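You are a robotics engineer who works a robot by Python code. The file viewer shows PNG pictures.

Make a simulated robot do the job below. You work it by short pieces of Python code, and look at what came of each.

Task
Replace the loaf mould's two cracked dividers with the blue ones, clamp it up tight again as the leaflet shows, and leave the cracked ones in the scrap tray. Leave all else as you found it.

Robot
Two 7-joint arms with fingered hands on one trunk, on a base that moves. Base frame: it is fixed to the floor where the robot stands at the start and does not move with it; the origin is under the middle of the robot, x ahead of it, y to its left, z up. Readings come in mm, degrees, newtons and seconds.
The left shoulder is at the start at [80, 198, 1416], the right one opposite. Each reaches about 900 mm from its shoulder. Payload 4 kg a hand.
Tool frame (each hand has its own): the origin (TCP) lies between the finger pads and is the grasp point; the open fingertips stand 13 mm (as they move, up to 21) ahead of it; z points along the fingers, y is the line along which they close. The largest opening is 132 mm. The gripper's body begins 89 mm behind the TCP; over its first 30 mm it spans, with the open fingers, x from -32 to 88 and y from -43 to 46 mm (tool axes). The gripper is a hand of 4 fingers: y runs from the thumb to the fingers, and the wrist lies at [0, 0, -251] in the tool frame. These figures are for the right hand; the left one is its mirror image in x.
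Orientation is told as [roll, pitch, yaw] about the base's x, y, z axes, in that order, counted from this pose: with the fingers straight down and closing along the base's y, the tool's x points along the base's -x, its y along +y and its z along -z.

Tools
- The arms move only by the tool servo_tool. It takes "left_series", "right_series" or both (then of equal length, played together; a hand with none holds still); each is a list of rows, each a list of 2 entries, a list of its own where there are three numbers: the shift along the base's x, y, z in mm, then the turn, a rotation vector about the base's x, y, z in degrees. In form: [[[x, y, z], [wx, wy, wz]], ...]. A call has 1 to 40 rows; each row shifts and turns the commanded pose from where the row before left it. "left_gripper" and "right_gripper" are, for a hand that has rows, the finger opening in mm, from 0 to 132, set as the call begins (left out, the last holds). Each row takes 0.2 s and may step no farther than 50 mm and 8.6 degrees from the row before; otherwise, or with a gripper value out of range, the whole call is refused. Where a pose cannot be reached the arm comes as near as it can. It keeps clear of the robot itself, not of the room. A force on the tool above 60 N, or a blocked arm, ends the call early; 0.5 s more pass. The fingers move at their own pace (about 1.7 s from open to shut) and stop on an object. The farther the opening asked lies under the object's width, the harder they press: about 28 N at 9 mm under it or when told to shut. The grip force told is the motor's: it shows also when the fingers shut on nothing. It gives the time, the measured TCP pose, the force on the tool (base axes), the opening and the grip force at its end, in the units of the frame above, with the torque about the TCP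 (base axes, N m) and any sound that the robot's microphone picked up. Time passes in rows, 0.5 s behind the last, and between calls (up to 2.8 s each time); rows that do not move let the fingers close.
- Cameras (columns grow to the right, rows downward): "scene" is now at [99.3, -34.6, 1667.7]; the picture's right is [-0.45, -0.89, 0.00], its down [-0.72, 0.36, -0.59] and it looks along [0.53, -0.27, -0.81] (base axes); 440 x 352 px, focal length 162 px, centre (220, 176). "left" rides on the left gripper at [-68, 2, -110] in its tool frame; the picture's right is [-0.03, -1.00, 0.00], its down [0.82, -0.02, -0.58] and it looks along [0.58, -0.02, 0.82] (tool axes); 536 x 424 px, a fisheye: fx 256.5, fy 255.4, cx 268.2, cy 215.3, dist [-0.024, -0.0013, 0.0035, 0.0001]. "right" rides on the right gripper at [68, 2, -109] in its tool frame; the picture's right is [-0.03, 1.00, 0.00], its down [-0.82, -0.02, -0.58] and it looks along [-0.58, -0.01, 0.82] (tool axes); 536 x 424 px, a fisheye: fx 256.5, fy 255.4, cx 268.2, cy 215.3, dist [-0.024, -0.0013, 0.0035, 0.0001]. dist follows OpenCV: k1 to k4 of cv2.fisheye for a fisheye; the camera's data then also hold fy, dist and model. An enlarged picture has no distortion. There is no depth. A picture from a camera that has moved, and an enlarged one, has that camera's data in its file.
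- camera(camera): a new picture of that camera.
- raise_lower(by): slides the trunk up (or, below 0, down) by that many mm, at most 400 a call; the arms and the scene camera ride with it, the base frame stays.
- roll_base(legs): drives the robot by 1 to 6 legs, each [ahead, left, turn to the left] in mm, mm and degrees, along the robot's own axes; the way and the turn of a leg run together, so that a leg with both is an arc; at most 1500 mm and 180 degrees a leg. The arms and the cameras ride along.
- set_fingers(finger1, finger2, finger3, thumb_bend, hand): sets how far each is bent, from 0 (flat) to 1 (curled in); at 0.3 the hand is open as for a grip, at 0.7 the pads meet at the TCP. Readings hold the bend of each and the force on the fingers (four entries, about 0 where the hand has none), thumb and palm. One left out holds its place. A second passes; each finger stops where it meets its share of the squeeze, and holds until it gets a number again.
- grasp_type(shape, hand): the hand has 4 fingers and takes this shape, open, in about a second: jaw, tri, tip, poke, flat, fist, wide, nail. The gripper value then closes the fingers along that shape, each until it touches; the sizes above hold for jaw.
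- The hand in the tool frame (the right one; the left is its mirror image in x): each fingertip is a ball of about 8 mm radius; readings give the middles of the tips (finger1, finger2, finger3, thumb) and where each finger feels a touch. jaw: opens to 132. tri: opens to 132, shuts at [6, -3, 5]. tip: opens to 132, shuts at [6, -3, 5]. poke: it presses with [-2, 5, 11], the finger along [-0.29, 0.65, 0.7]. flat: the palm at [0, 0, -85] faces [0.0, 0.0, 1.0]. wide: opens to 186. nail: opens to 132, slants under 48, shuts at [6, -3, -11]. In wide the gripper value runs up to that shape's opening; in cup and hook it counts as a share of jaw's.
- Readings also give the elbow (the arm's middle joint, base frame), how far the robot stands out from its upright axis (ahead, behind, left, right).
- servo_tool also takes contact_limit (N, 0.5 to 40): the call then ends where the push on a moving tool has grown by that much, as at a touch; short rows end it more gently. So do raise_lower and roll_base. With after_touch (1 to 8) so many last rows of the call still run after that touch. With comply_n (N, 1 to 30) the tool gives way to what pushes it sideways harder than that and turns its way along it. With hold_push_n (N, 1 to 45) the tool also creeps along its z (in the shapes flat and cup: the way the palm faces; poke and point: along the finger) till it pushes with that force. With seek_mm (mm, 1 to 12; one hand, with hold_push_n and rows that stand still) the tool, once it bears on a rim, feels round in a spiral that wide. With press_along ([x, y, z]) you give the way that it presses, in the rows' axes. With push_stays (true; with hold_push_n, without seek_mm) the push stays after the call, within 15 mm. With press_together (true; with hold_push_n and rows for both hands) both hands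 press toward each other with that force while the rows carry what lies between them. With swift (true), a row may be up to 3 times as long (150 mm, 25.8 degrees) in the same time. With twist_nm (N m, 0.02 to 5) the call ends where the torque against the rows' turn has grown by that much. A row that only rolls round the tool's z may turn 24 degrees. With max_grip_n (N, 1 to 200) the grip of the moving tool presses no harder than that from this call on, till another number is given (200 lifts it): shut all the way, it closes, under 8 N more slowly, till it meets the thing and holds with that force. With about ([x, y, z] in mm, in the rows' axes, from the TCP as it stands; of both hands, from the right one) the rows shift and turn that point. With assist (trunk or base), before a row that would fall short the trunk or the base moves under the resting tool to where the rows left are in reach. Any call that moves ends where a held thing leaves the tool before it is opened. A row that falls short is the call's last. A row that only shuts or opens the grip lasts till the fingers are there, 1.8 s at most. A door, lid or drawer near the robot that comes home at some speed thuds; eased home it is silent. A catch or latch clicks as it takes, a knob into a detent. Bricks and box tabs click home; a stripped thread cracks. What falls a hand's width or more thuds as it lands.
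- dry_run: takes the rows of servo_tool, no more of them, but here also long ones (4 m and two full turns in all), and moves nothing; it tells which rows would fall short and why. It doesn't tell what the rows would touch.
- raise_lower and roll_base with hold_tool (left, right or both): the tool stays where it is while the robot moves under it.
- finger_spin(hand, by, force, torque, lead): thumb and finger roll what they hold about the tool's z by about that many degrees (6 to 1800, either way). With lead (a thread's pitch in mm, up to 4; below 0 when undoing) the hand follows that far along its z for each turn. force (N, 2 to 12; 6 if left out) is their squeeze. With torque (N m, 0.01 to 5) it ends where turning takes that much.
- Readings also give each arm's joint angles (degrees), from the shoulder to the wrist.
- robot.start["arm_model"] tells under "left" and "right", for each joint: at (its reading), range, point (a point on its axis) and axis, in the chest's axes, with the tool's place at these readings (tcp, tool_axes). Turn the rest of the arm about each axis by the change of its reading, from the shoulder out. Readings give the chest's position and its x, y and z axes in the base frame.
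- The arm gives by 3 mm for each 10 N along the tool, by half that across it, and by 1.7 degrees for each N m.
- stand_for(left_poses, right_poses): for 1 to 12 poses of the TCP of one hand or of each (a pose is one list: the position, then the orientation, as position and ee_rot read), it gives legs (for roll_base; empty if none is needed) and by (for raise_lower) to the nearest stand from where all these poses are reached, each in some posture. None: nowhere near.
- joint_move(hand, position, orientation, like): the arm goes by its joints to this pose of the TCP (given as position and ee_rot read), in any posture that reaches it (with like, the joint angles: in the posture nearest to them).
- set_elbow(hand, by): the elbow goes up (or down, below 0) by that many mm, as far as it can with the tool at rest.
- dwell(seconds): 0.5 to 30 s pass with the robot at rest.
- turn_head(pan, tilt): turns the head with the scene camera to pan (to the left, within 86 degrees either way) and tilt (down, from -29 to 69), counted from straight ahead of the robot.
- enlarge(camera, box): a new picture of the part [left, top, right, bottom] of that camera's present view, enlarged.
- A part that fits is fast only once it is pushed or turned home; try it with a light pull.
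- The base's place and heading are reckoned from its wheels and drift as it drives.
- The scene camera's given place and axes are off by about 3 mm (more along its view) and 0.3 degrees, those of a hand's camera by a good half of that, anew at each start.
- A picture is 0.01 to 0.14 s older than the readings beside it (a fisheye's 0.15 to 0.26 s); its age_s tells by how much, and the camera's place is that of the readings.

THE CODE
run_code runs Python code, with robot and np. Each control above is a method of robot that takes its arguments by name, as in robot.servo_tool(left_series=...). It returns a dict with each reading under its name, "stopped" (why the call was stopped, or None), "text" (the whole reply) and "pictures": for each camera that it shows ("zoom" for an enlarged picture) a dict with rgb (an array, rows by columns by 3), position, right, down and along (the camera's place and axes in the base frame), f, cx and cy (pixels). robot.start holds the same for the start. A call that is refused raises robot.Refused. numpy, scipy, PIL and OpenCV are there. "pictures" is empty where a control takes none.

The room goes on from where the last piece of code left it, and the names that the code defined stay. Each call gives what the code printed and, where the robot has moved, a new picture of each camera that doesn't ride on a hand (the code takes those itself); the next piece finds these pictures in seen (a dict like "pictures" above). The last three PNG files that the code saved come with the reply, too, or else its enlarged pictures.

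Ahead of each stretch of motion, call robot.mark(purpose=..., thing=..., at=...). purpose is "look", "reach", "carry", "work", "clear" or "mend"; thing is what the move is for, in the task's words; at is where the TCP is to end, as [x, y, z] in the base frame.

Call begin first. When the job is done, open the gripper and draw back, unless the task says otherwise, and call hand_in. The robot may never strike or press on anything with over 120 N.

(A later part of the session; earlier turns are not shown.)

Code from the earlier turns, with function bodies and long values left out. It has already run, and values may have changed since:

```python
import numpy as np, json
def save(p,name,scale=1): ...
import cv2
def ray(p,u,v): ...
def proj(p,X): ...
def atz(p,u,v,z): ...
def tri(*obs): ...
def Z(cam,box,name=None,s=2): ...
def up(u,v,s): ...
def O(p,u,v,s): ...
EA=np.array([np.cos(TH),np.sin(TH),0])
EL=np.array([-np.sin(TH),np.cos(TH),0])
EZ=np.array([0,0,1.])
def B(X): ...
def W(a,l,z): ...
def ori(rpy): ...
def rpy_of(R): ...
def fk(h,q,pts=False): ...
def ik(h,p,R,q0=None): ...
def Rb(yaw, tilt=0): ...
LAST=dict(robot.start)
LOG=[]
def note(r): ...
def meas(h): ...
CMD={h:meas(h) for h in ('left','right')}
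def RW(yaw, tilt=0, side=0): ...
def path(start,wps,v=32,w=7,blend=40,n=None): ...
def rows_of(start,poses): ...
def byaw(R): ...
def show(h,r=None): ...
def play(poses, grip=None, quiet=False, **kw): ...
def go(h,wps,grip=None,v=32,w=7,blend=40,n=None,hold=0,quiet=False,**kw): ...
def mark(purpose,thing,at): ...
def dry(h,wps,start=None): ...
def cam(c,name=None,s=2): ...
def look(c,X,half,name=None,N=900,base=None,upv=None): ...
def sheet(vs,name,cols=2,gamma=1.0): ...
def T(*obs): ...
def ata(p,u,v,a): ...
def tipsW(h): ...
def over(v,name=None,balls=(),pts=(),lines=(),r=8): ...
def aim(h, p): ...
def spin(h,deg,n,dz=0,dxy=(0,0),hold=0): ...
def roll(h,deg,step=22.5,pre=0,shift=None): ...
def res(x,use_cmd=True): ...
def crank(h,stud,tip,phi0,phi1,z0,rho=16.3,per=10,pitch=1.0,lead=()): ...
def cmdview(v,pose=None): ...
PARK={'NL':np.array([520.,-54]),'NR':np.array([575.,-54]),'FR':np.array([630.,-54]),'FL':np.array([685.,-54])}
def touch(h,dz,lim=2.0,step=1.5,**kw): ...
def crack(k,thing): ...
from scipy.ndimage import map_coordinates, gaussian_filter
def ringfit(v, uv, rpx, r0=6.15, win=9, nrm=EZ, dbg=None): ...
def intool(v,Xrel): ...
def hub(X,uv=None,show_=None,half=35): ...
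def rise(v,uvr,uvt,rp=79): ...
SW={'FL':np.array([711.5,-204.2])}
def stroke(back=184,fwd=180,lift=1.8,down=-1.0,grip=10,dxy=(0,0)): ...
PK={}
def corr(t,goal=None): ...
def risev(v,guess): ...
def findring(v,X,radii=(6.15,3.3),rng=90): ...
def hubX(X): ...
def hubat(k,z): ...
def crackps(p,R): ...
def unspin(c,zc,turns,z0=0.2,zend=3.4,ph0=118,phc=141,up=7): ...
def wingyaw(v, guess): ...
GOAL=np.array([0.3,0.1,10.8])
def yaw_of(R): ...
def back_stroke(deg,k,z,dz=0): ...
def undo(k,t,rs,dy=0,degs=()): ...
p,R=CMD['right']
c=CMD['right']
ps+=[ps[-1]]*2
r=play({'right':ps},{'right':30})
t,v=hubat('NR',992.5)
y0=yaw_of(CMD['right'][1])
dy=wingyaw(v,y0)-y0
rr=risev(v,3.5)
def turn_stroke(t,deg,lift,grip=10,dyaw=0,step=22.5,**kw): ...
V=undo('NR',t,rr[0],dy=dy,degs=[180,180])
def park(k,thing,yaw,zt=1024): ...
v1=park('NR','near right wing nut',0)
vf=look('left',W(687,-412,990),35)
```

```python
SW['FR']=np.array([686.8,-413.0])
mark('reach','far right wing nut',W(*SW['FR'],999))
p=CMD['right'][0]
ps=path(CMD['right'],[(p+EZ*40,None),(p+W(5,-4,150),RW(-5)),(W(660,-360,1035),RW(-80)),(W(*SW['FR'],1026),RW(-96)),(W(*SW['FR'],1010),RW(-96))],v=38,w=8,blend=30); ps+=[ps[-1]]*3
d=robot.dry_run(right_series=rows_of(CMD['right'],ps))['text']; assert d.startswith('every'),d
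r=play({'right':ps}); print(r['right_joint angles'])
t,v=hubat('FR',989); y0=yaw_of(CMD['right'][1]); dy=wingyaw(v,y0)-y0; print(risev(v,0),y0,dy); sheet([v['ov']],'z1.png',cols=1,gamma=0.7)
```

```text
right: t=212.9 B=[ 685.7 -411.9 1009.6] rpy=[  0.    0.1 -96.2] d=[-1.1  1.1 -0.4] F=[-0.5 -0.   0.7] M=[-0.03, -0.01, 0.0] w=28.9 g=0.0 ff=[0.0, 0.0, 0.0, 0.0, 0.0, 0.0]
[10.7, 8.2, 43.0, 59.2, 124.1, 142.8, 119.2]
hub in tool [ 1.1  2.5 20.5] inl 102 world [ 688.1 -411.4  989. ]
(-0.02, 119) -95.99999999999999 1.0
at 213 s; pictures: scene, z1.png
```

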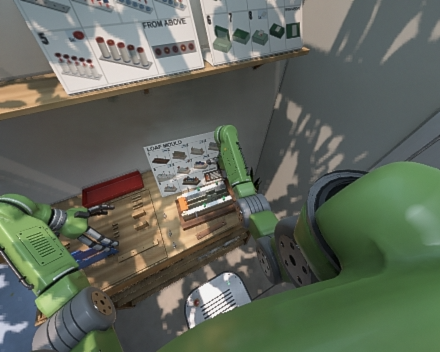

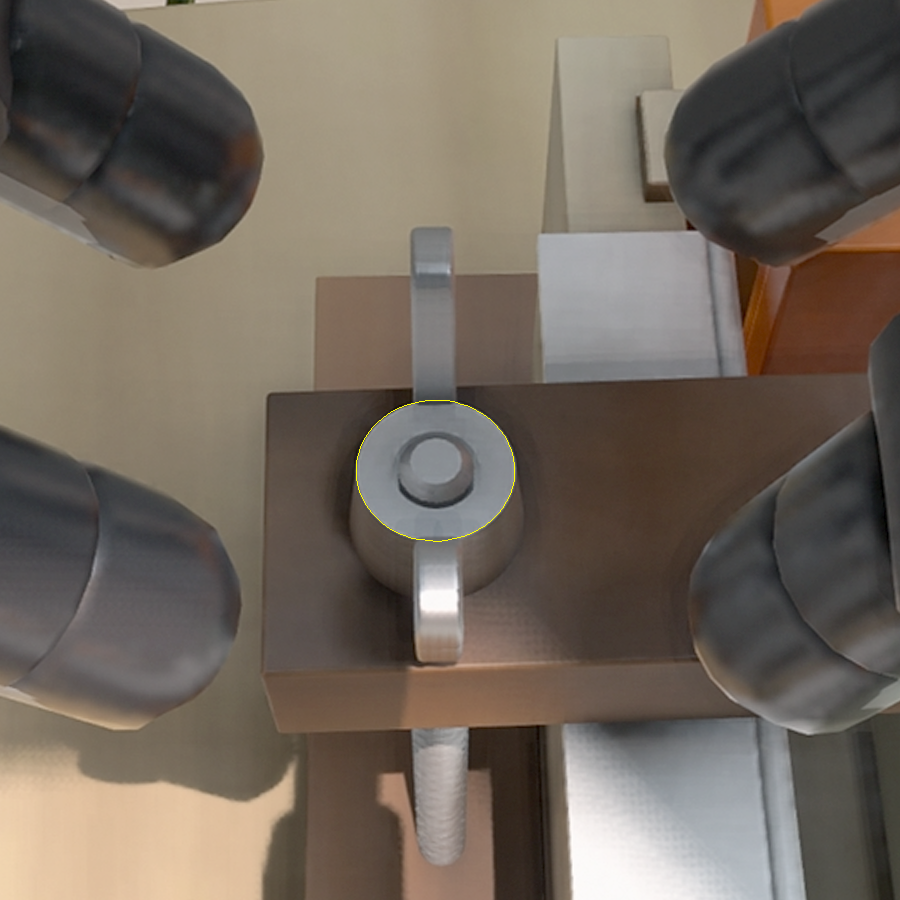

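```python
import inspect
print(CMD,meas('right'),t,dy)
```

```text
{'left': (array([ 598. , -140.3, 1097.1]), array([[-0.4, -0.9, -0.2],
       [-0.8,  0.4, -0.4],
       [ 0.4, -0. , -0.9]])), 'right': (array([ 465.2, -652.6, 1010. ]), array([[ 0.5,  0.9,  0. ],
       [ 0.9, -0.5,  0. ],
       [ 0. ,  0. , -1. ]]))} (array([ 464.6, -651.2, 1009.6]), array([[ 0.5,  0.9,  0. ],
       [ 0.9, -0.5,  0. ],
       [ 0. , -0. , -1. ]])) [ 1.1  2.5 20.5] 1.0
at 213 s; pictures: none, as the robot has not moved
```

```python
mark('reach','wing nut (far right)',corr(t))
r=go('right',[(corr(t),None)],v=9,hold=3)
t,v=hubat('FR',989); y0=yaw_of(CMD['right'][1]); dy=wingyaw(v,y0)-y0
print(t,v['n'],dy,risev(v,0))
sheet([v['ov']],'a.png',1)
```

```text
right: t=214.0 B=[ 688.8 -411.6 1001.1] rpy=[  0.1   0.1 -96.1] d=[-0.4  0.9  0.8] F=[-0.2  0.   0.5] M=[0.02, -0.0, 0.04] w=28.9 g=0.0 ff=[0.0, 0.1, 0.1, 0.0, 0.1, 0.1]
hub in tool [ 0.2 -0.6 11. ] inl 104 world [ 686.8 -411.   989.5]
[ 0.2 -0.6 11. ] 104 0.5 (-0.03, 116)
at 214 s; pictures: scene, a.png
```

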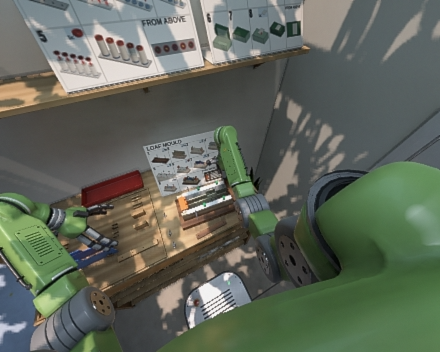

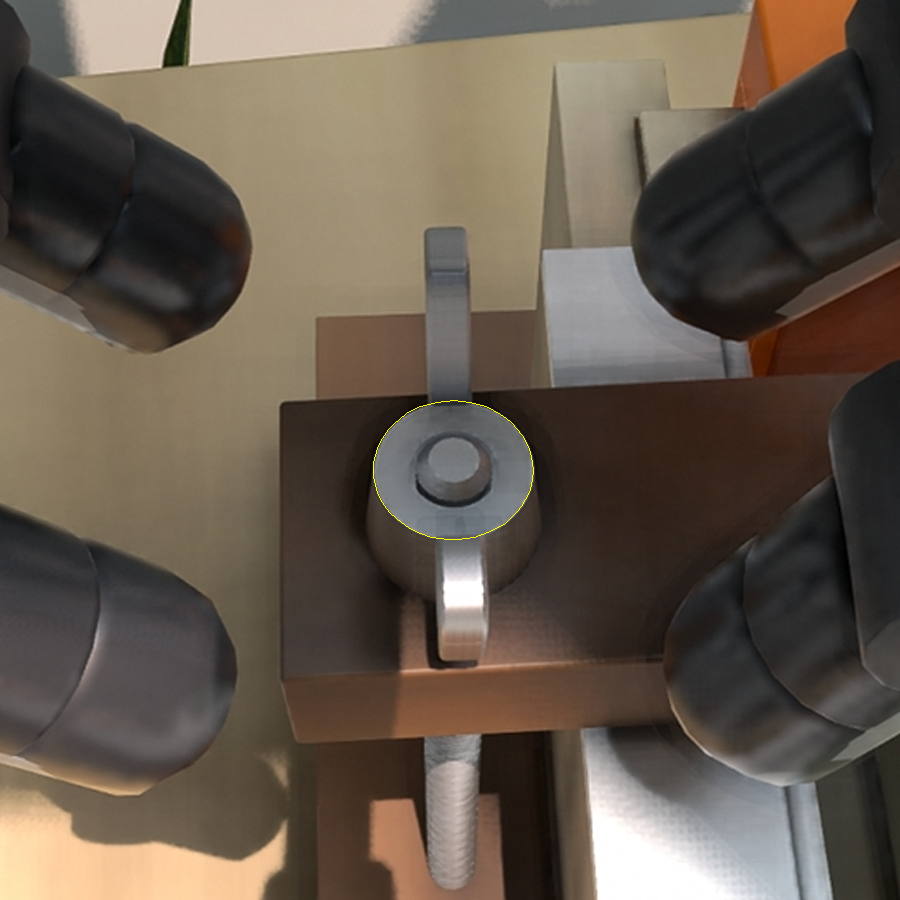

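```python
ps=roll('right',180); d=robot.dry_run(right_series=rows_of(CMD['right'],ps))['text']; print(d[:200])
assert d.startswith('every')
mark('work','wing nut (far right)',CMD['right'][0])
r,f=turn_stroke(t,180,0.5,grip=14,dyaw=dy,twist_nm=0.5)
print(r['stopped'])
if not r['stopped']:
    t,v,dy=back_stroke(-180,'FR',989.5); print(risev(v,0.5),dy); sheet([v['ov']],'a.png',1)
```

```text
every row is in reach
right fingertips at the last pose, as now bent (base frame): [[438.0, -656.0, 995.0], [456.0, -625.0, 995.0], [496.0, -648.0, 995.0], [477.0, -680.0, 994.0]]
right: t=217.1 B=[ 688.3 -414.4  997.5] rpy=[ 0.2  0.1 85. ] d=[-0.2 -1.9 -3.1] F=[ 2.3 -4.1  0.2] M=[0.03, -0.09, -0.04] w=0.0 g=14.4 ff=[19.0, 9.8, 15.5, 0.0, 0.0, 0.1]
   mean [ 1.5 -3.6  0.6] [10.6, 1.6, 63.6, 36.0, 135.1, 126.5, -50.5]
None
hub in tool [ 1.  -0.1 13. ] inl 105 world [ 687.3 -411.1  988.2]
(0.41, 120) -17.5
at 221 s; pictures: scene, a.png
```

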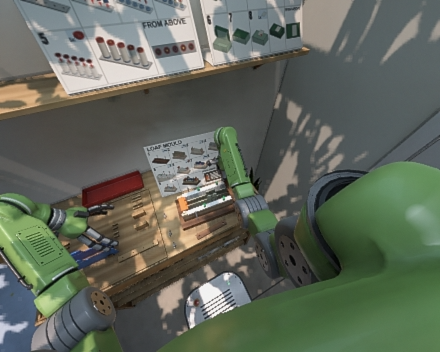

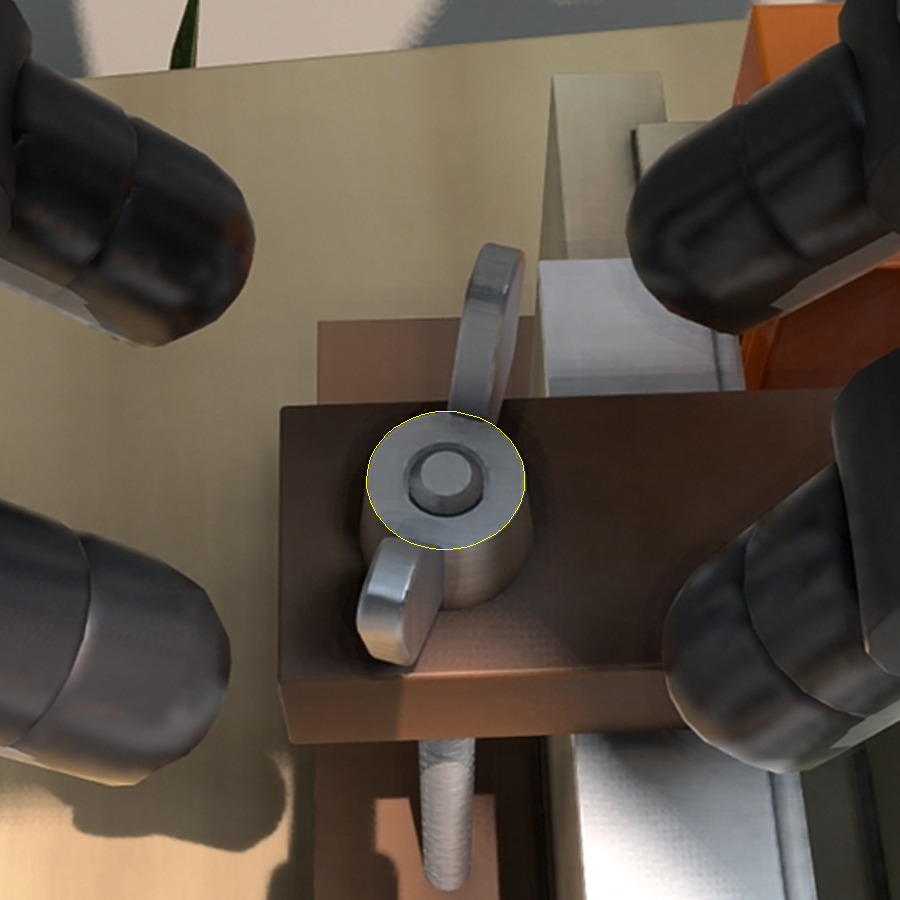

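```python
print(dry('right',[(CMD['right'][0],RW(-113.5)),(CMD['right'][0],RW(-20)),(CMD['right'][0],RW(84))]))
V=undo('FR',t,0.45,dy,degs=(197,))
if V: sheet([cv2.resize(x['rgb'] if isinstance(x,dict) else x,(450,450)) for x in V],'a.png',4)
```

```text
every row is in reach
right: t=226.8 B=[ 687.3 -414.2  998.3] rpy=[ 0.1  0.  84.2] d=[-1.1 -2.4 -0.6] F=[-1.1 -5.   1.2] M=[0.1, -0.0, 0.0] w=0.0 g=9.8 ff=[8.8, 11.0, 11.6, 0.0, 9.1, 0.0]
   mean [-1.6 -5.   0.2] [10.6, 1.7, 62.2, 37.9, 134.7, 127.2, -50.3]
hub in tool [-1.   0.4  8.4] inl 100 world [ 686.2 -413.1  989.6]
   rise (0.95, 120) dyaw -1.5
right: t=234.3 B=[ 687.  -412.4 1000.3] rpy=[ 0.2  0.  82.3] d=[-1.5  0.8 -1.5] F=[-3.4  0.1 -3.7] M=[0.02, -0.01, -0.03] w=1.2 g=10.3 ff=[13.3, 3.6, 11.8, 0.0, 0.0, 0.0]
   mean [-2.3  0.5 -3.6] [10.5, 2.4, 60.8, 39.5, 133.7, 128.9, -49.3]
hub in tool [ 0.5 -0.3 10.5] inl 104 world [ 686.6 -412.3  991.3]
   rise (1.35, 120) dyaw -18.0
odd
at 238 s; pictures: scene, a.png
```

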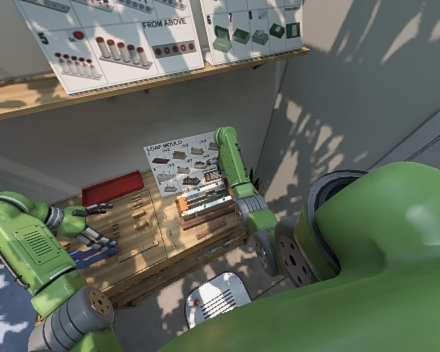

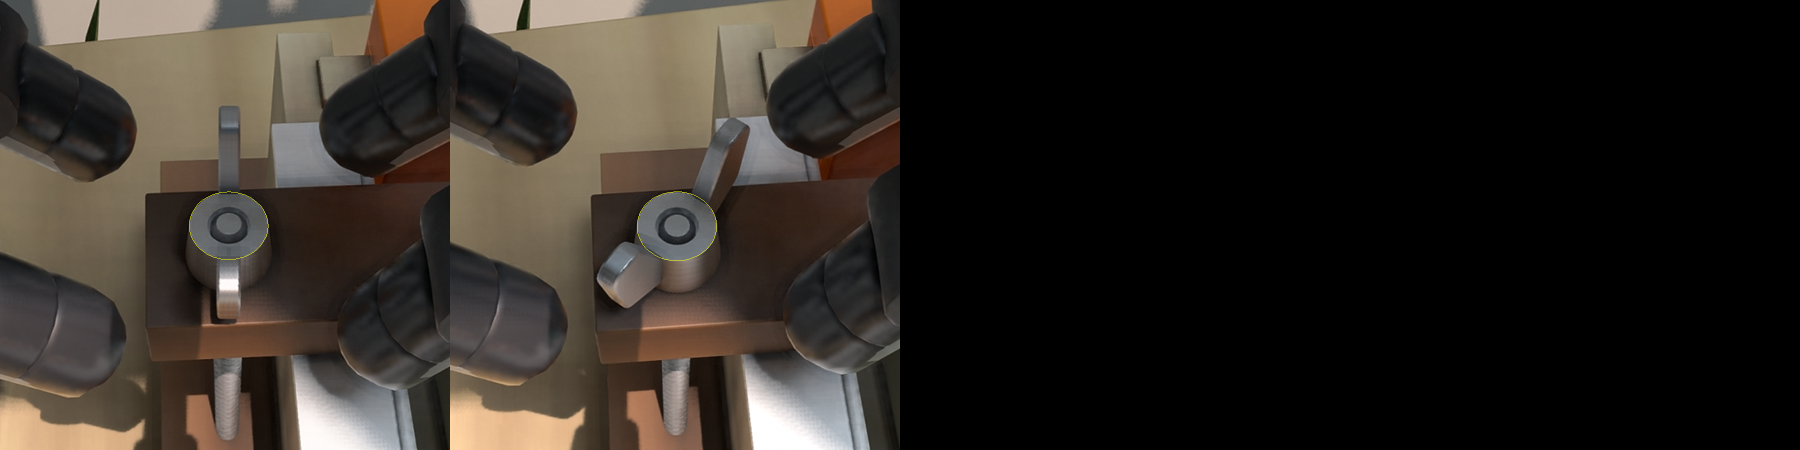

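```python
t,v=hubat('FR',990.4); y0=yaw_of(CMD['right'][1]); wy=wingyaw(v,y0-35); print(y0,wy,LAST['right_joint angles'])
print([ (j['range']) for j in robot.start['arm_model']['right']['joints']] if 'joints' in robot.start['arm_model']['right'] else robot.start['arm_model']['right'])
print(dry('right',[(CMD['right'][0],RW(wy)),(CMD['right'][0],RW(-20)),(CMD['right'][0],RW(84)),(CMD['right'][0],RW(130))]))
for r in LOG[-4:]: print(r['right_joint angles'], B(r['right_position']))
sheet([v['ov']],'a.png',1)
```

```text
hub in tool [ 0.5 -0.3 10.6] inl 103 world [ 686.6 -412.4  991.2]
-97.49999999999999 -135.0 [10.6, 13.4, 31.1, 67.2, 121.6, 145.9, 118.4]
{'at': [36.95, -40.86, 56.95, 100.0, 112.5, 156.66, -14.47], 'range': [[-107.0, 107.0], [-66.0, 124.0], [-26.0, 95.0], [2.0, 147.0], [-164.0, 164.0], [-164.0, 164.0], [-172.0, 172.0]], 'point': [[76.7, -196.0, 100.6], [76.9, -196.1, 0.5], [-10.6, -130.2, -126.8], [54.6, -179.2, -278.0], [137.3, -241.4, -267.1], [286.0, -353.3, -175.5], [286.3, -353.4, -245.5]], 'axis': [[0.0022, -0.001, -1.0], [-0.6011, -0.7992, -0.0005], [-0.6011, -0.7992, -0.0005], [-0.6011, -0.7992, -0.0005], [0.7168, -0.5394, 0.4418], [0.8404, -0.2171, -0.4965], [0.0041, -0.0011, -1.0]], 'slides': [False, False, False, False, False, False, False], 'tcp': [287.0, -353.6, -426.8], 'tool_axes': [[-1.0, 0.0002, -0.004], [0.0002, 1.0, -0.0011], [0.0041, -0.0011, -1.0]]}
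every row is in reach
[10.6, 1.7, 62.2, 37.9, 134.7, 127.2, -50.3] [ 687.3 -414.2  998.3]
[10.3, 12.4, 33.0, 65.4, 122.7, 144.3, 118.4] [ 687.5 -411.5  998.9]
[10.5, 2.4, 60.8, 39.5, 133.7, 128.9, -49.3] [ 687.  -412.4 1000.3]
[10.6, 13.4, 31.1, 67.2, 121.6, 145.9, 118.4] [ 687.8 -413.  1001.3]
at 238 s; pictures: scene, a.png
```

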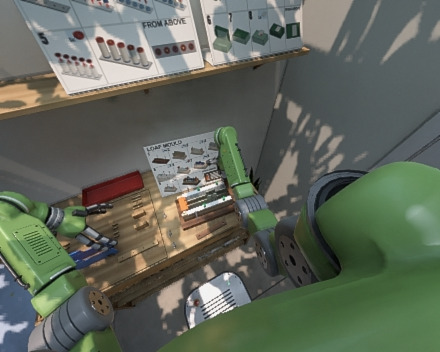

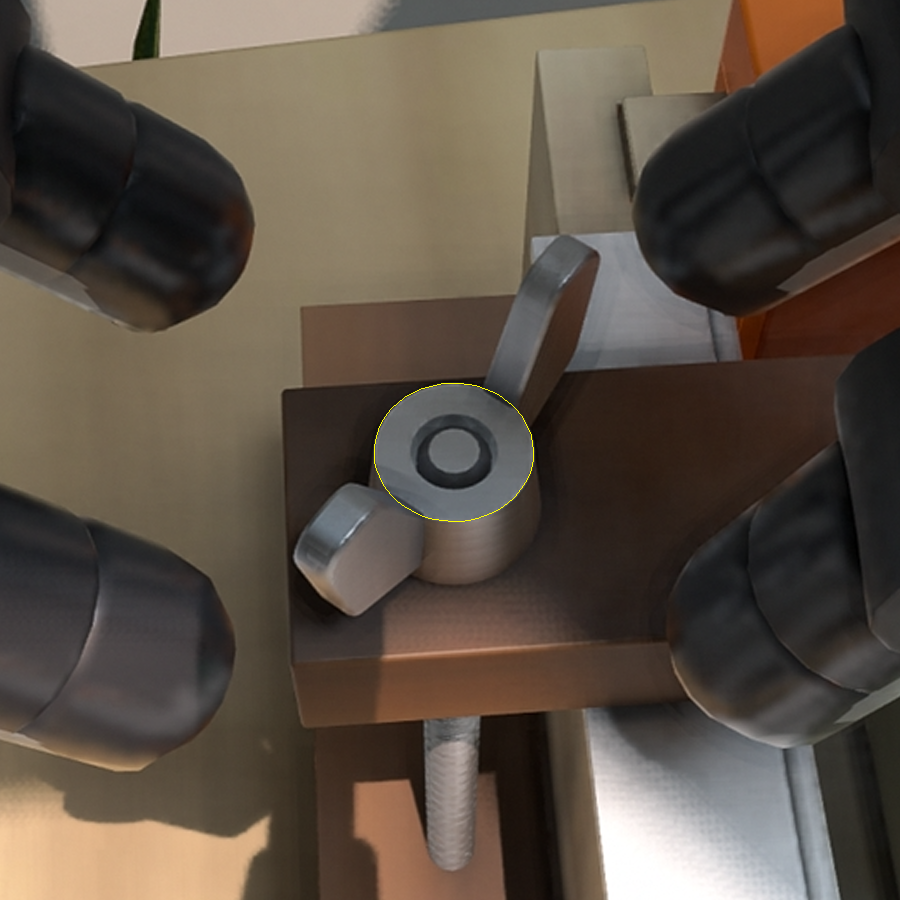

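```python
def wingyaw2(v,lo,hi):
    im=gaussian_filter(np.asarray(v['rgb']).astype(float)**0.7,(1.2,1.2,0)); gy,gx=np.gradient(im,axis=(0,1)); c=v['position']+v['hubrel']; best=(-1,0)
    for a in np.arange(lo,hi+.1,0.75):
        e=np.cos(np.radians(a))*EA+np.sin(np.radians(a))*EL; n=np.cross(EZ,e); S=0
        for s in (-1,1):
            for rr,zz in ((7.5,2.0),(8.5,3.6),(9.5,5.2),(10.5,6.8),(11.5,8.3),(12.5,9.3),(13.5,9.5),(14.5,9.4)):
                for sd in (-1,1):
                    X=c+s*rr*e+zz*EZ+sd*1.7*n; q=proj(v,X); u=proj(v,X+0.5*n)-q; u/=np.linalg.norm(u); i,j=int(round(q[1])),int(round(q[0]))
                    if 0<=i<im.shape[0] and 0<=j<im.shape[1]: S+=min(np.linalg.norm(gx[i,j]*u[0]+gy[i,j]*u[1]),1.2)
        if S>best[0]: best=(S,a)
    return best[1],best[0]
def stroke2(t,wy,yend,lift,grip=10,goal=None,**kw):
    p=corr(t,goal); c=CMD['right']; y0=yaw_of(c[1])
    if abs(wy-y0)>8:
        ps=roll('right',wy-y0,22.5); play({'right':ps},quiet=True); c=CMD['right']
    ps=[(p,RW(wy))]*3; deg=yend-wy; CMD['right']=ps[-1]; ps+=roll('right',deg/2,22.5); CMD['right']=ps[-1]; ps+=roll('right',deg/2,22.5,shift=(0,0,lift)); ps+=[ps[-1]]*3; CMD['right']=c
    r=play({'right':ps},{'right':0},max_grip_n=grip,**kw); f=B(r.get('right_mean force',r['right_ft_force'])); print('   mean',f); return r,f
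def undo2(k,t,rs,wy,yend=84,G=np.array([0.3,0.1,9.6])):
    V=[]
    while True:
        rs+=(yend-wy)/360; r,f=stroke2(t,wy,yend,1.8 if rs>3.9 else 0.5,goal=G,twist_nm=0.35)
        if r['stopped'] or np.hypot(f[0],f[1])>7.5: print('check'); break
        if rs>3.9 and abs(f[2])<1.0: print('free?'); break
        if rs>4.9: break
        ps=roll('right',-180,22.6); ps+=[ps[-1]]*2; play({'right':ps},{'right':30},quiet=True)
        t,v=hubat(k,989+rs); wy,s=wingyaw2(v,yend-180-45,yend-180+20); rr=risev(v,rs); print('   rise',rr,'wings',wy,round(s)); V.append(v['ov'])
        if v['n']<65 or np.abs(t-G).max()>4.5 or wy<-140: print('odd'); break
        if abs(rr[0]-rs)<0.3: rs=rr[0]
    return V
print(wingyaw2(v,-141,-76))
V=undo2('FR',t,1.38,-135)
if V: sheet([cv2.resize(x['rgb'] if isinstance(x,dict) else x,(450,450)) for x in V],'a.png',4)
```

```text
(np.float64(-135.0), np.float64(23.874673665105888))
right: t=242.8 B=[ 686.6 -413.2  999.9] rpy=[ 0.   0.2 84.2] d=[-1.5 -0.3 -1.4] F=[-2.  -2.8 -0.1] M=[-0.01, -0.03, -0.03] w=0.7 g=9.7 ff=[11.4, 7.5, 9.5, 0.1, 5.2, 0.0]
   mean [-1.9 -2.4 -0.4]
hub in tool [-0.8 -0.  10.2] inl 104 world [ 686.5 -412.9  990.7]
   rise (1.78, 120) wings -121.5 13
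right: t=249.2 B=[ 687.4 -412.6 1001.9] rpy=[ 0.4  0.2 84.1] d=[-0.6  1.4  0.7] F=[0.6 2.6 1.1] M=[0.06, 0.01, -0.05] w=0.0 g=10.3 ff=[0.0, 0.0, 0.0, 0.0, 0.1, 0.0]
   mean [1.3 2.  1.1]
hub in tool [1.  0.5 9.6] inl 98 world [ 686.4 -412.1  991.3]
   rise (2.08, 120) wings -90.0 13
right: t=254.5 B=[ 687.6 -412.5 1001.4] rpy=[ 0.1  0.3 83.8] d=[-0.8  0.8 -0.2] F=[0.6 2.7 1.3] M=[0.02, -0.07, -0.01] w=4.8 g=10.1 ff=[6.9, 7.9, 8.3, 0.1, 6.7, 0.0]
   mean [-0.1  2.   0.2]
hub in tool [ 0.1 -0.4 10.6] inl 103 world [ 688.  -412.4  991.7]
   rise (2.34, 120) wings -136.5 24
right: t=261.1 B=[ 687.1 -413.5 1000.3] rpy=[ 0.3  0.2 83.7] d=[-0.8 -0.1 -0.9] F=[-0.7 -0.9 -0.8] M=[0.02, -0.02, -0.01] w=0.1 g=9.9 ff=[10.6, 7.6, 9.6, 0.0, 7.2, 0.0]
   mean [-1.1 -1.1  0.4]
hub in tool [0.8 0.6 9.3] inl 99 world [ 687.8 -412.5  991.9]
   rise (2.78, 120) wings -122.25 13
right: t=268.8 B=[ 686.4 -413.5 1001.5] rpy=[ 0.   0.4 83.8] d=[-2.  -0.5 -0.5] F=[-2.4  0.  -3.3] M=[-0.03, -0.01, 0.02] w=2.5 g=9.9 ff=[13.0, 3.2, 9.8, 0.0, 0.0, 0.0]
   mean [-2.4 -0.3 -3.3]
hub in tool [-0.2 -1.1 10.2] inl 102 world [ 686.9 -413.2  991.6]
   rise (3.27, 120) wings -125.25 12
right: t=276.0 B=[ 687.2 -410.2 1001. ] rpy=[ 0.1  0.4 83.7] d=[-0.   3.1 -0.9] F=[-0.5  2.3  0.9] M=[0.01, 0.05, 0.0] w=0.1 g=10.1 ff=[0.1, 0.0, 0.0, 0.1, 0.0, 0.0]
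   mean [1.1 1.7 1.2]
hub in tool [0.7 2.1 9.6] inl 94 world [ 687.2 -411.5  991.7]
   rise (3.59, 102) wings -89.25 13
right: t=281.3 B=[ 689.2 -413.1 1004.5] rpy=[-0.1  0.  84.2] d=[-0.1  0.   0.8] F=[-2.1  2.7 -0.9] M=[0.02, 0.05, -0.03] w=9.0 g=9.7 ff=[6.2, 8.1, 5.5, 0.1, 5.6, 0.1]
   mean [-2.4  1.9 -0.7]
free?
at 281 s; pictures: scene, a.png
```

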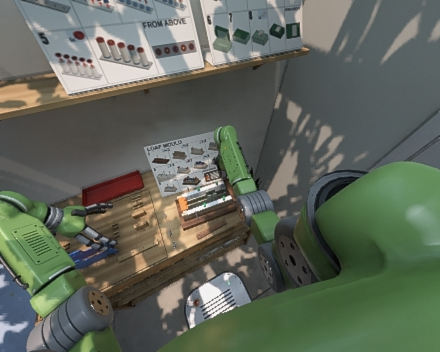

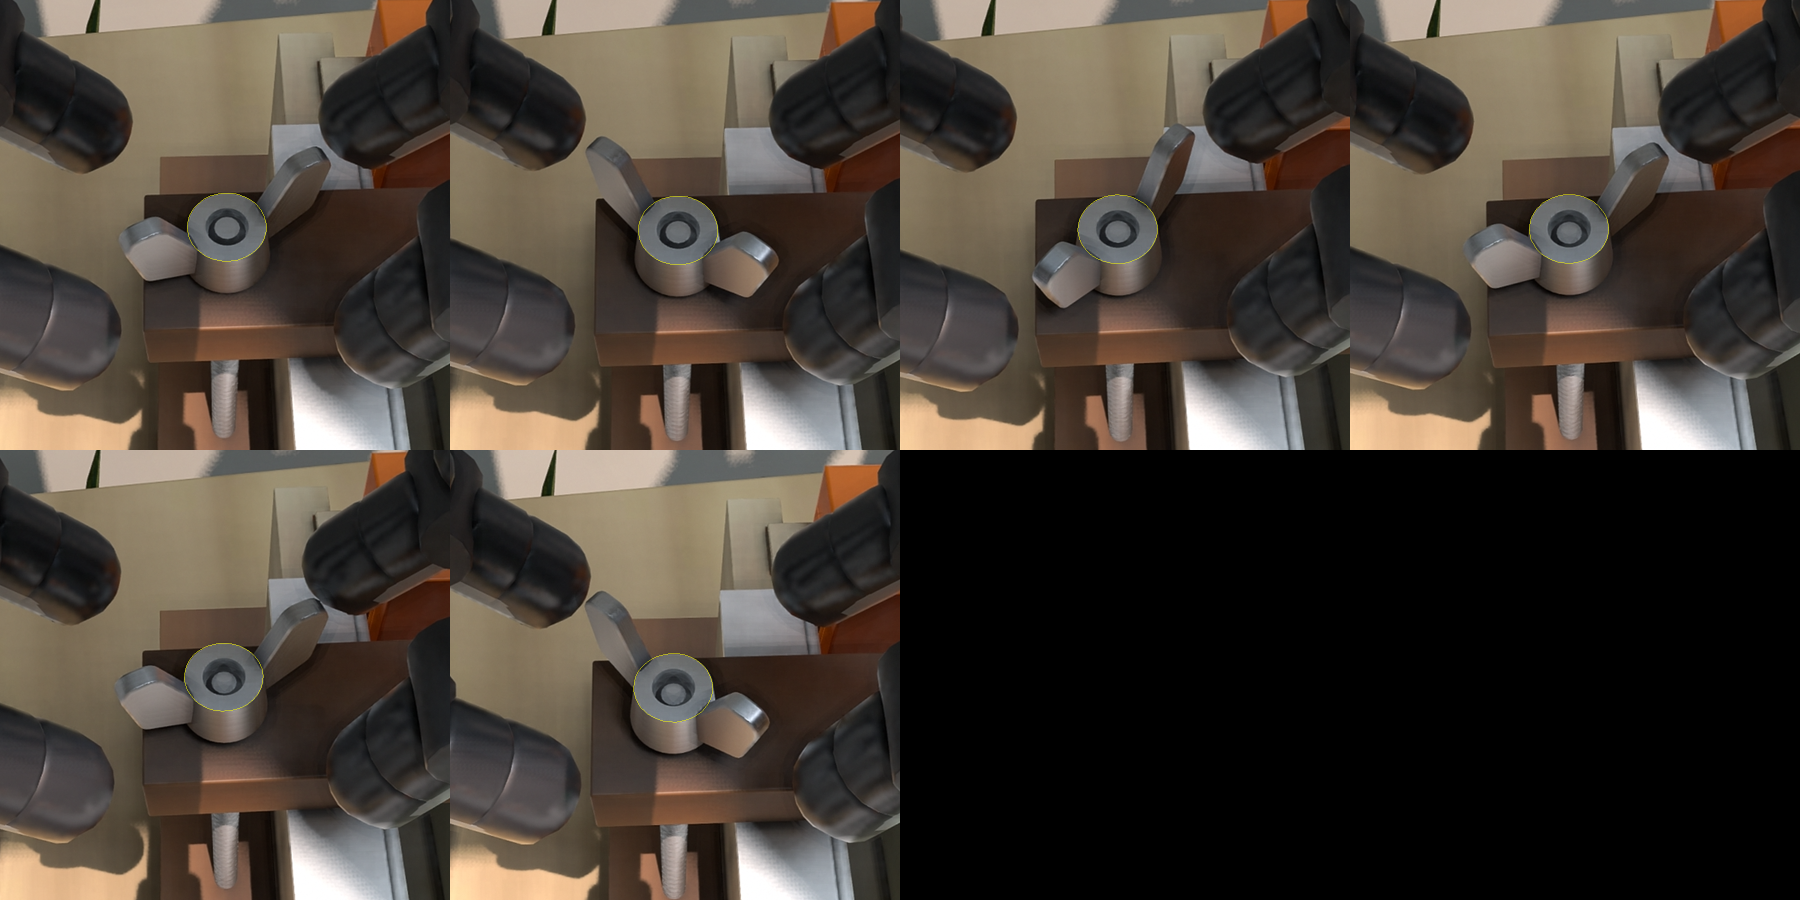

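```python
t,v=hubat('FR',993); print(risev(v,4))
vl=look('left',W(688,-412,990),35,N=900)
sheet([v['ov'],vl],'a.png',2,0.8)
```

```text
hub in tool [1.  0.  7.8] inl 69 world [ 688.1 -412.4  995.5]
(3.85, 46)
at 281 s; pictures: a.png
```

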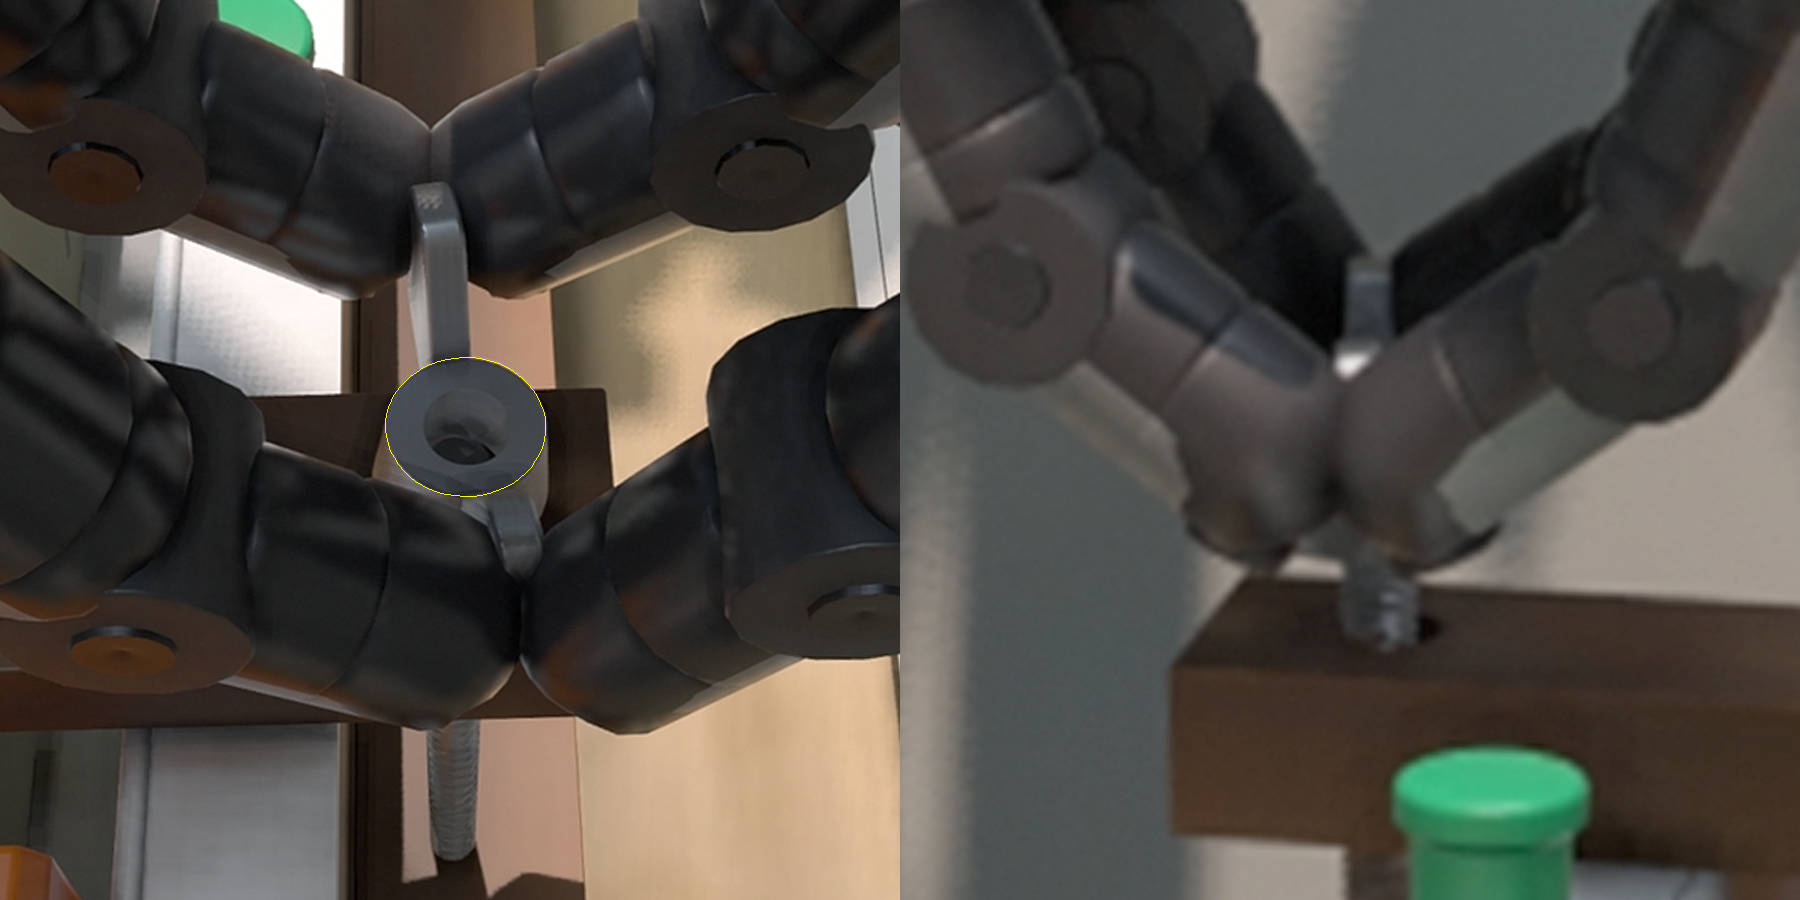

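```python
mark('carry','wing nut (far right)',W(*PARK['FR'],869))
p,R=CMD['right']
r=play({'right':[(p+EZ*2.5*i,R) for i in (1,2,3)]},contact_limit=4)
print(r['stopped'])
t,v=hubat('FR',1002); sheet([v['ov']],'a.png',1)
print(PARK,PK)
```

```text
right: t=282.4 B=[ 690.1 -411.9 1011.5] rpy=[ 0.  -0.1 84. ] d=[0.8 1.2 0.3] F=[ 0.3  0.6 -0.5] M=[-0.0, 0.01, 0.02] w=9.3 g=10.3 ff=[5.8, 7.1, 5.7, 0.1, 6.4, 0.0]
None
hub in tool [ 1.7 -0.5  7.5] inl 68 world [ 689.  -413.2 1004.6]
{'NL': array([520., -54.]), 'NR': array([575., -54.]), 'FR': array([630., -54.]), 'FL': array([685., -54.])} {'FL': array([682. , -52.1, 858.8]), 'NR': array([578.9, -50.4, 858.8])}
at 282 s; pictures: scene, a.png
```

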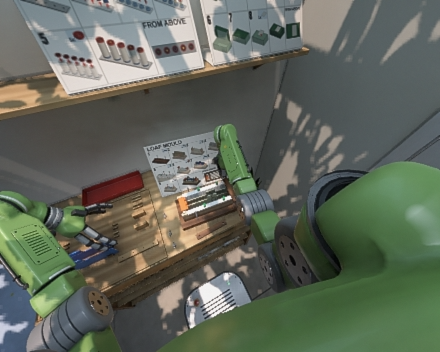

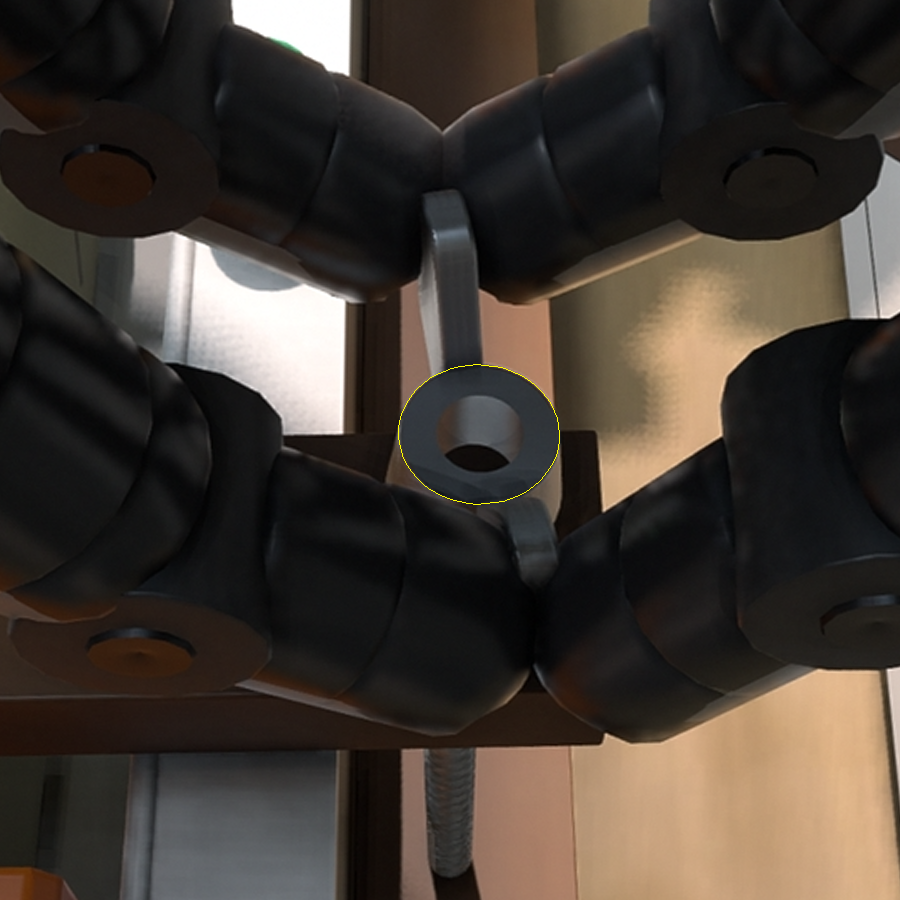

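```python
vs=look('scene',W(600,-54,860),120,N=900)
import copy
im=vs['rgb'].copy()
for k,P in PARK.items():
    u=proj(vs,W(P[0],P[1],858.8)); cv2.circle(im,(int(u[0]),int(u[1])),3,(255,0,0),-1)
vl=look('left',W(600,-54,860),120,N=900); im2=vl['rgb'].copy()
for k,P in PARK.items():
    u=proj(vl,W(P[0],P[1],858.8)); cv2.circle(im2,(int(u[0]),int(u[1])),3,(255,0,0),-1)
sheet([im,im2],'a.png',2)
```

```text
at 282 s; pictures: a.png
```

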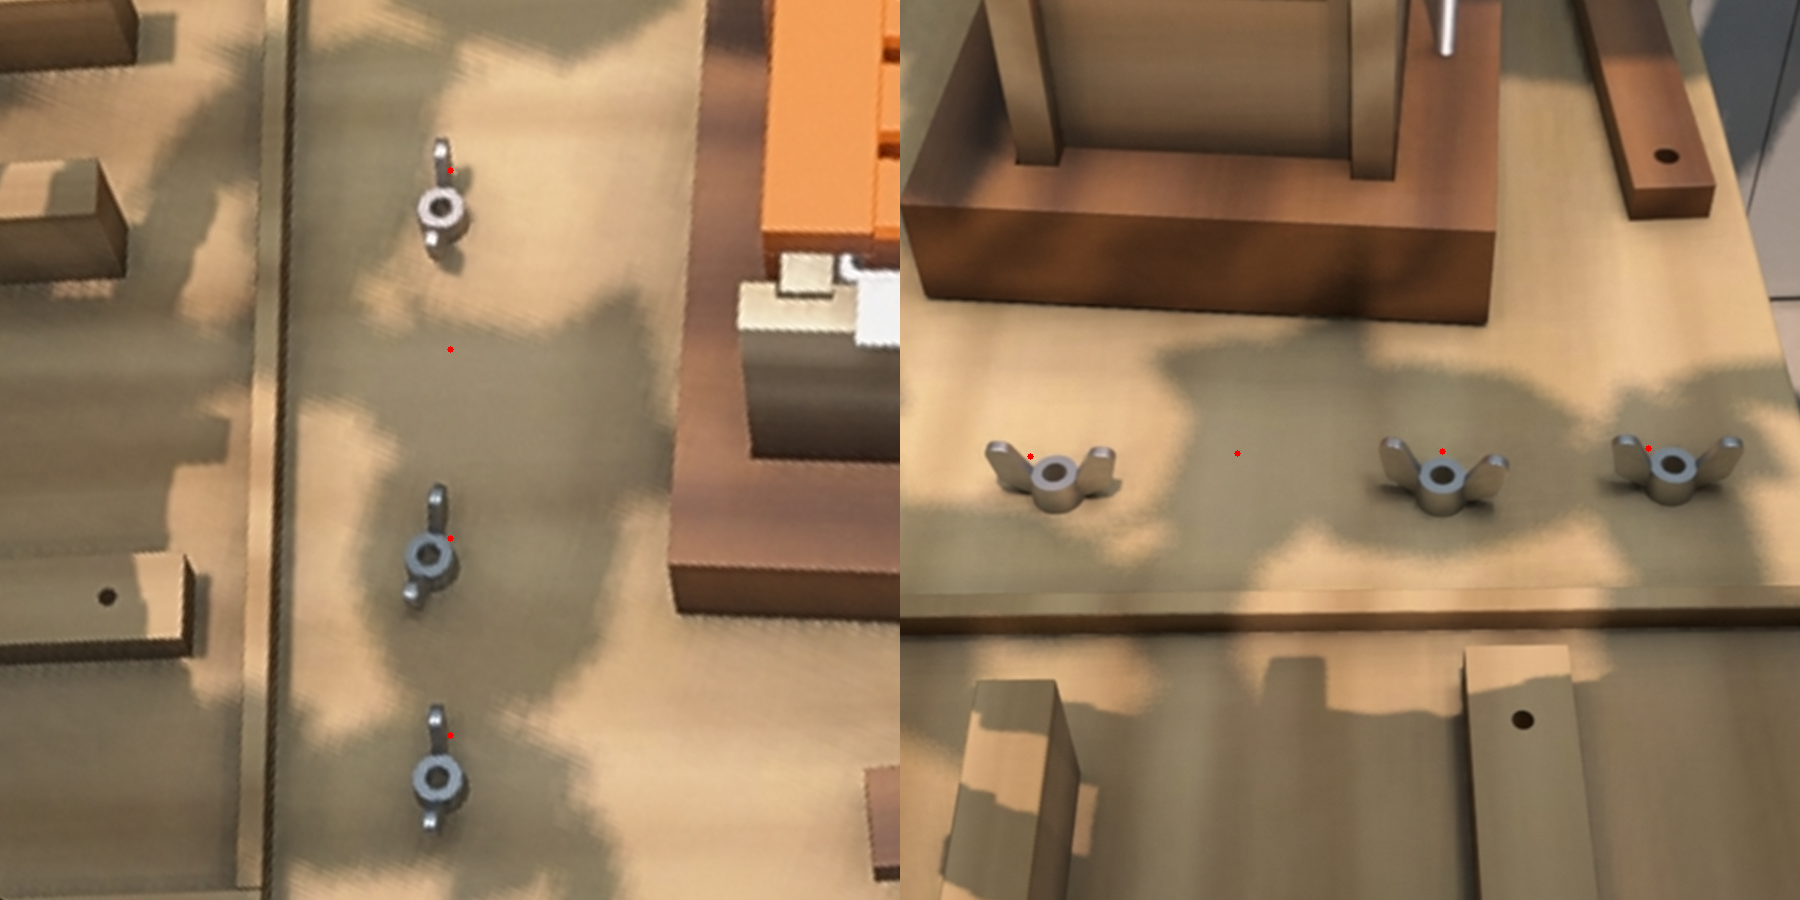

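```python
PARK['FR']=np.array([629.,-53.])
v=park('FR','wing nut (far right)',0)
print(PK); vl=look('left',W(629,-53,862),50,N=900)
sheet([v['ov'],vl],'a.png',2,0.8)
```

```text
right: t=289.3 B=[628.6 -51.3 867.2] rpy=[ 0.1  0.3 -0. ] d=[0. 0. 0.] F=[-0.2 -0.3 -0.1] M=[-0.01, -0.04, 0.01] w=9.0 g=10.3 ff=[6.2, 7.2, 4.2, 0.0, 7.2, 0.1] STOP:stopped in row 7 (right hand): the force on the tool changed by as much as was asked; the commanded pose now lies on the row's line, as far along as the tool got
right: t=291.0 B=[628.9 -52.  868.6] rpy=[0.1 0.2 0. ] d=[-0.1  1.   2.8] F=[-0.3 -0.6 -0.4] M=[-0.0, -0.02, 0.01] w=29.3 g=0.1 ff=[0.0, 0.1, 0.0, 0.1, 0.1, 0.0]
hub in tool [3.  0.1 9.4] inl 93 world [626.1 -51.5 857.4]
{'FL': array([682. , -52.1, 858.8]), 'NR': array([578.9, -50.4, 858.8]), 'FR': array([626.1, -51.5, 857.4])}
at 291 s; pictures: scene, a.png
```

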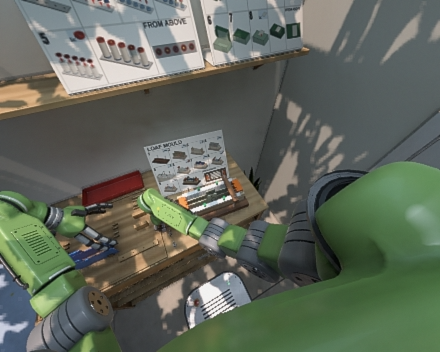

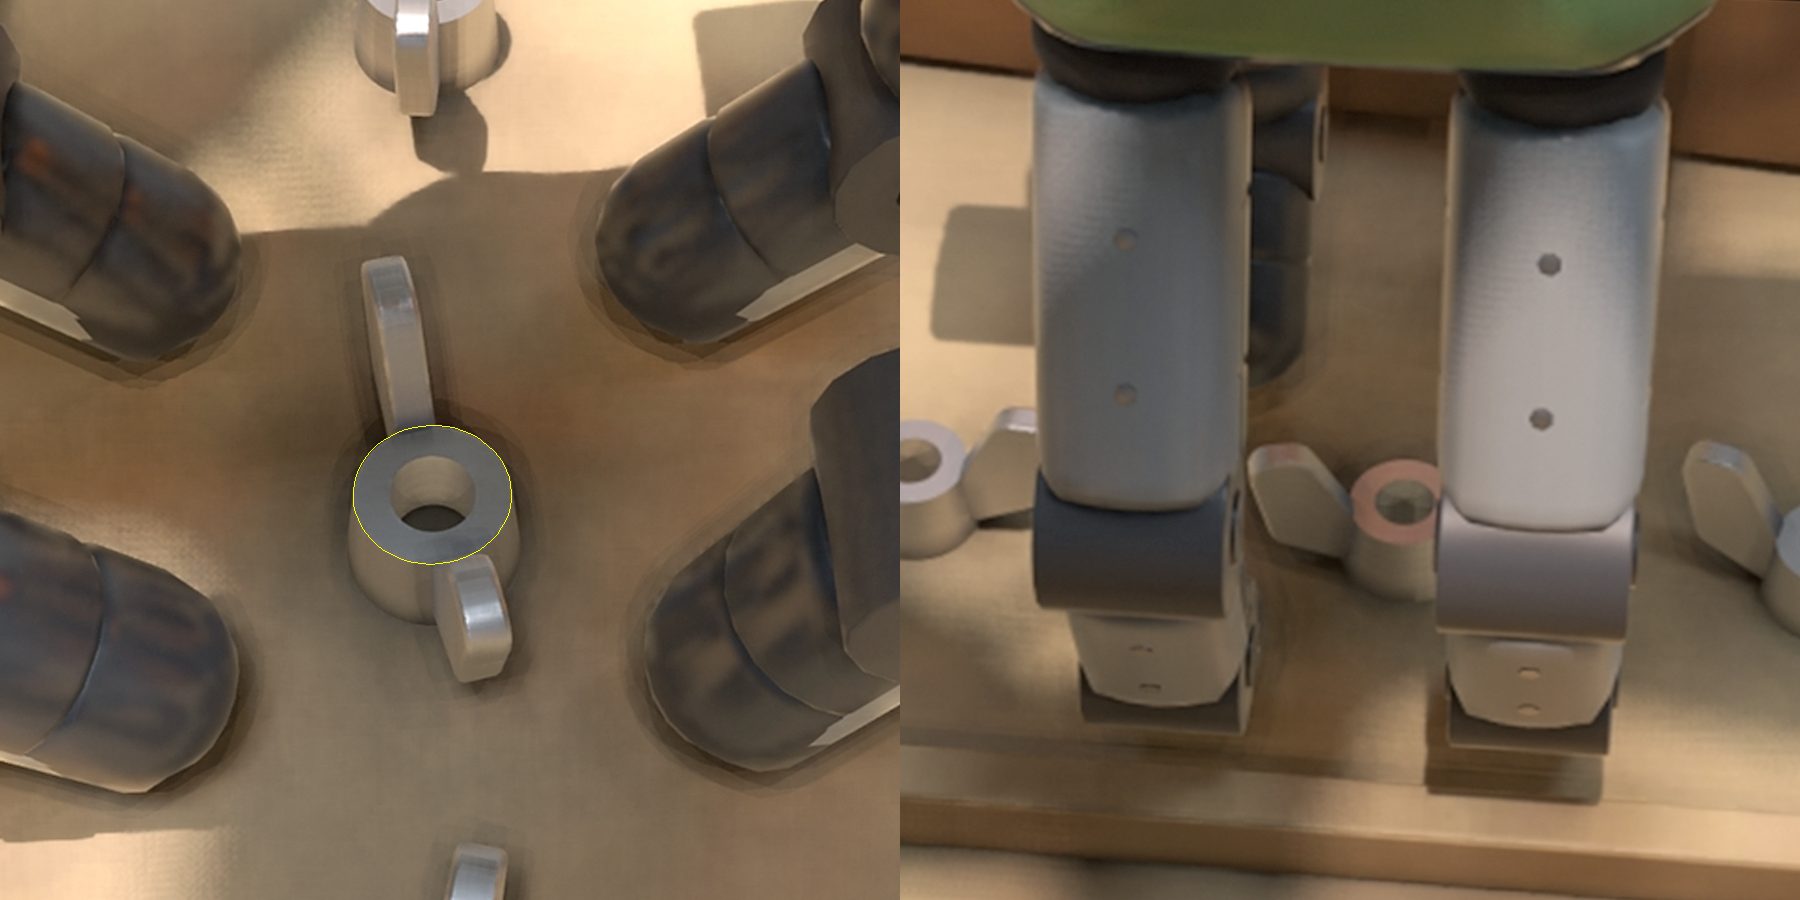

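```python
v1=look('scene',W(815,-285,990),230,N=1400); save(v1,'a.png')
v2=look('left',W(620,-405,975),110,N=1000); v3=look('scene',W(620,-405,975),110,N=1000)
sheet([v2,v3],'b.png',2,0.8)
```

```text
at 291 s; pictures: a.png, b.png
```

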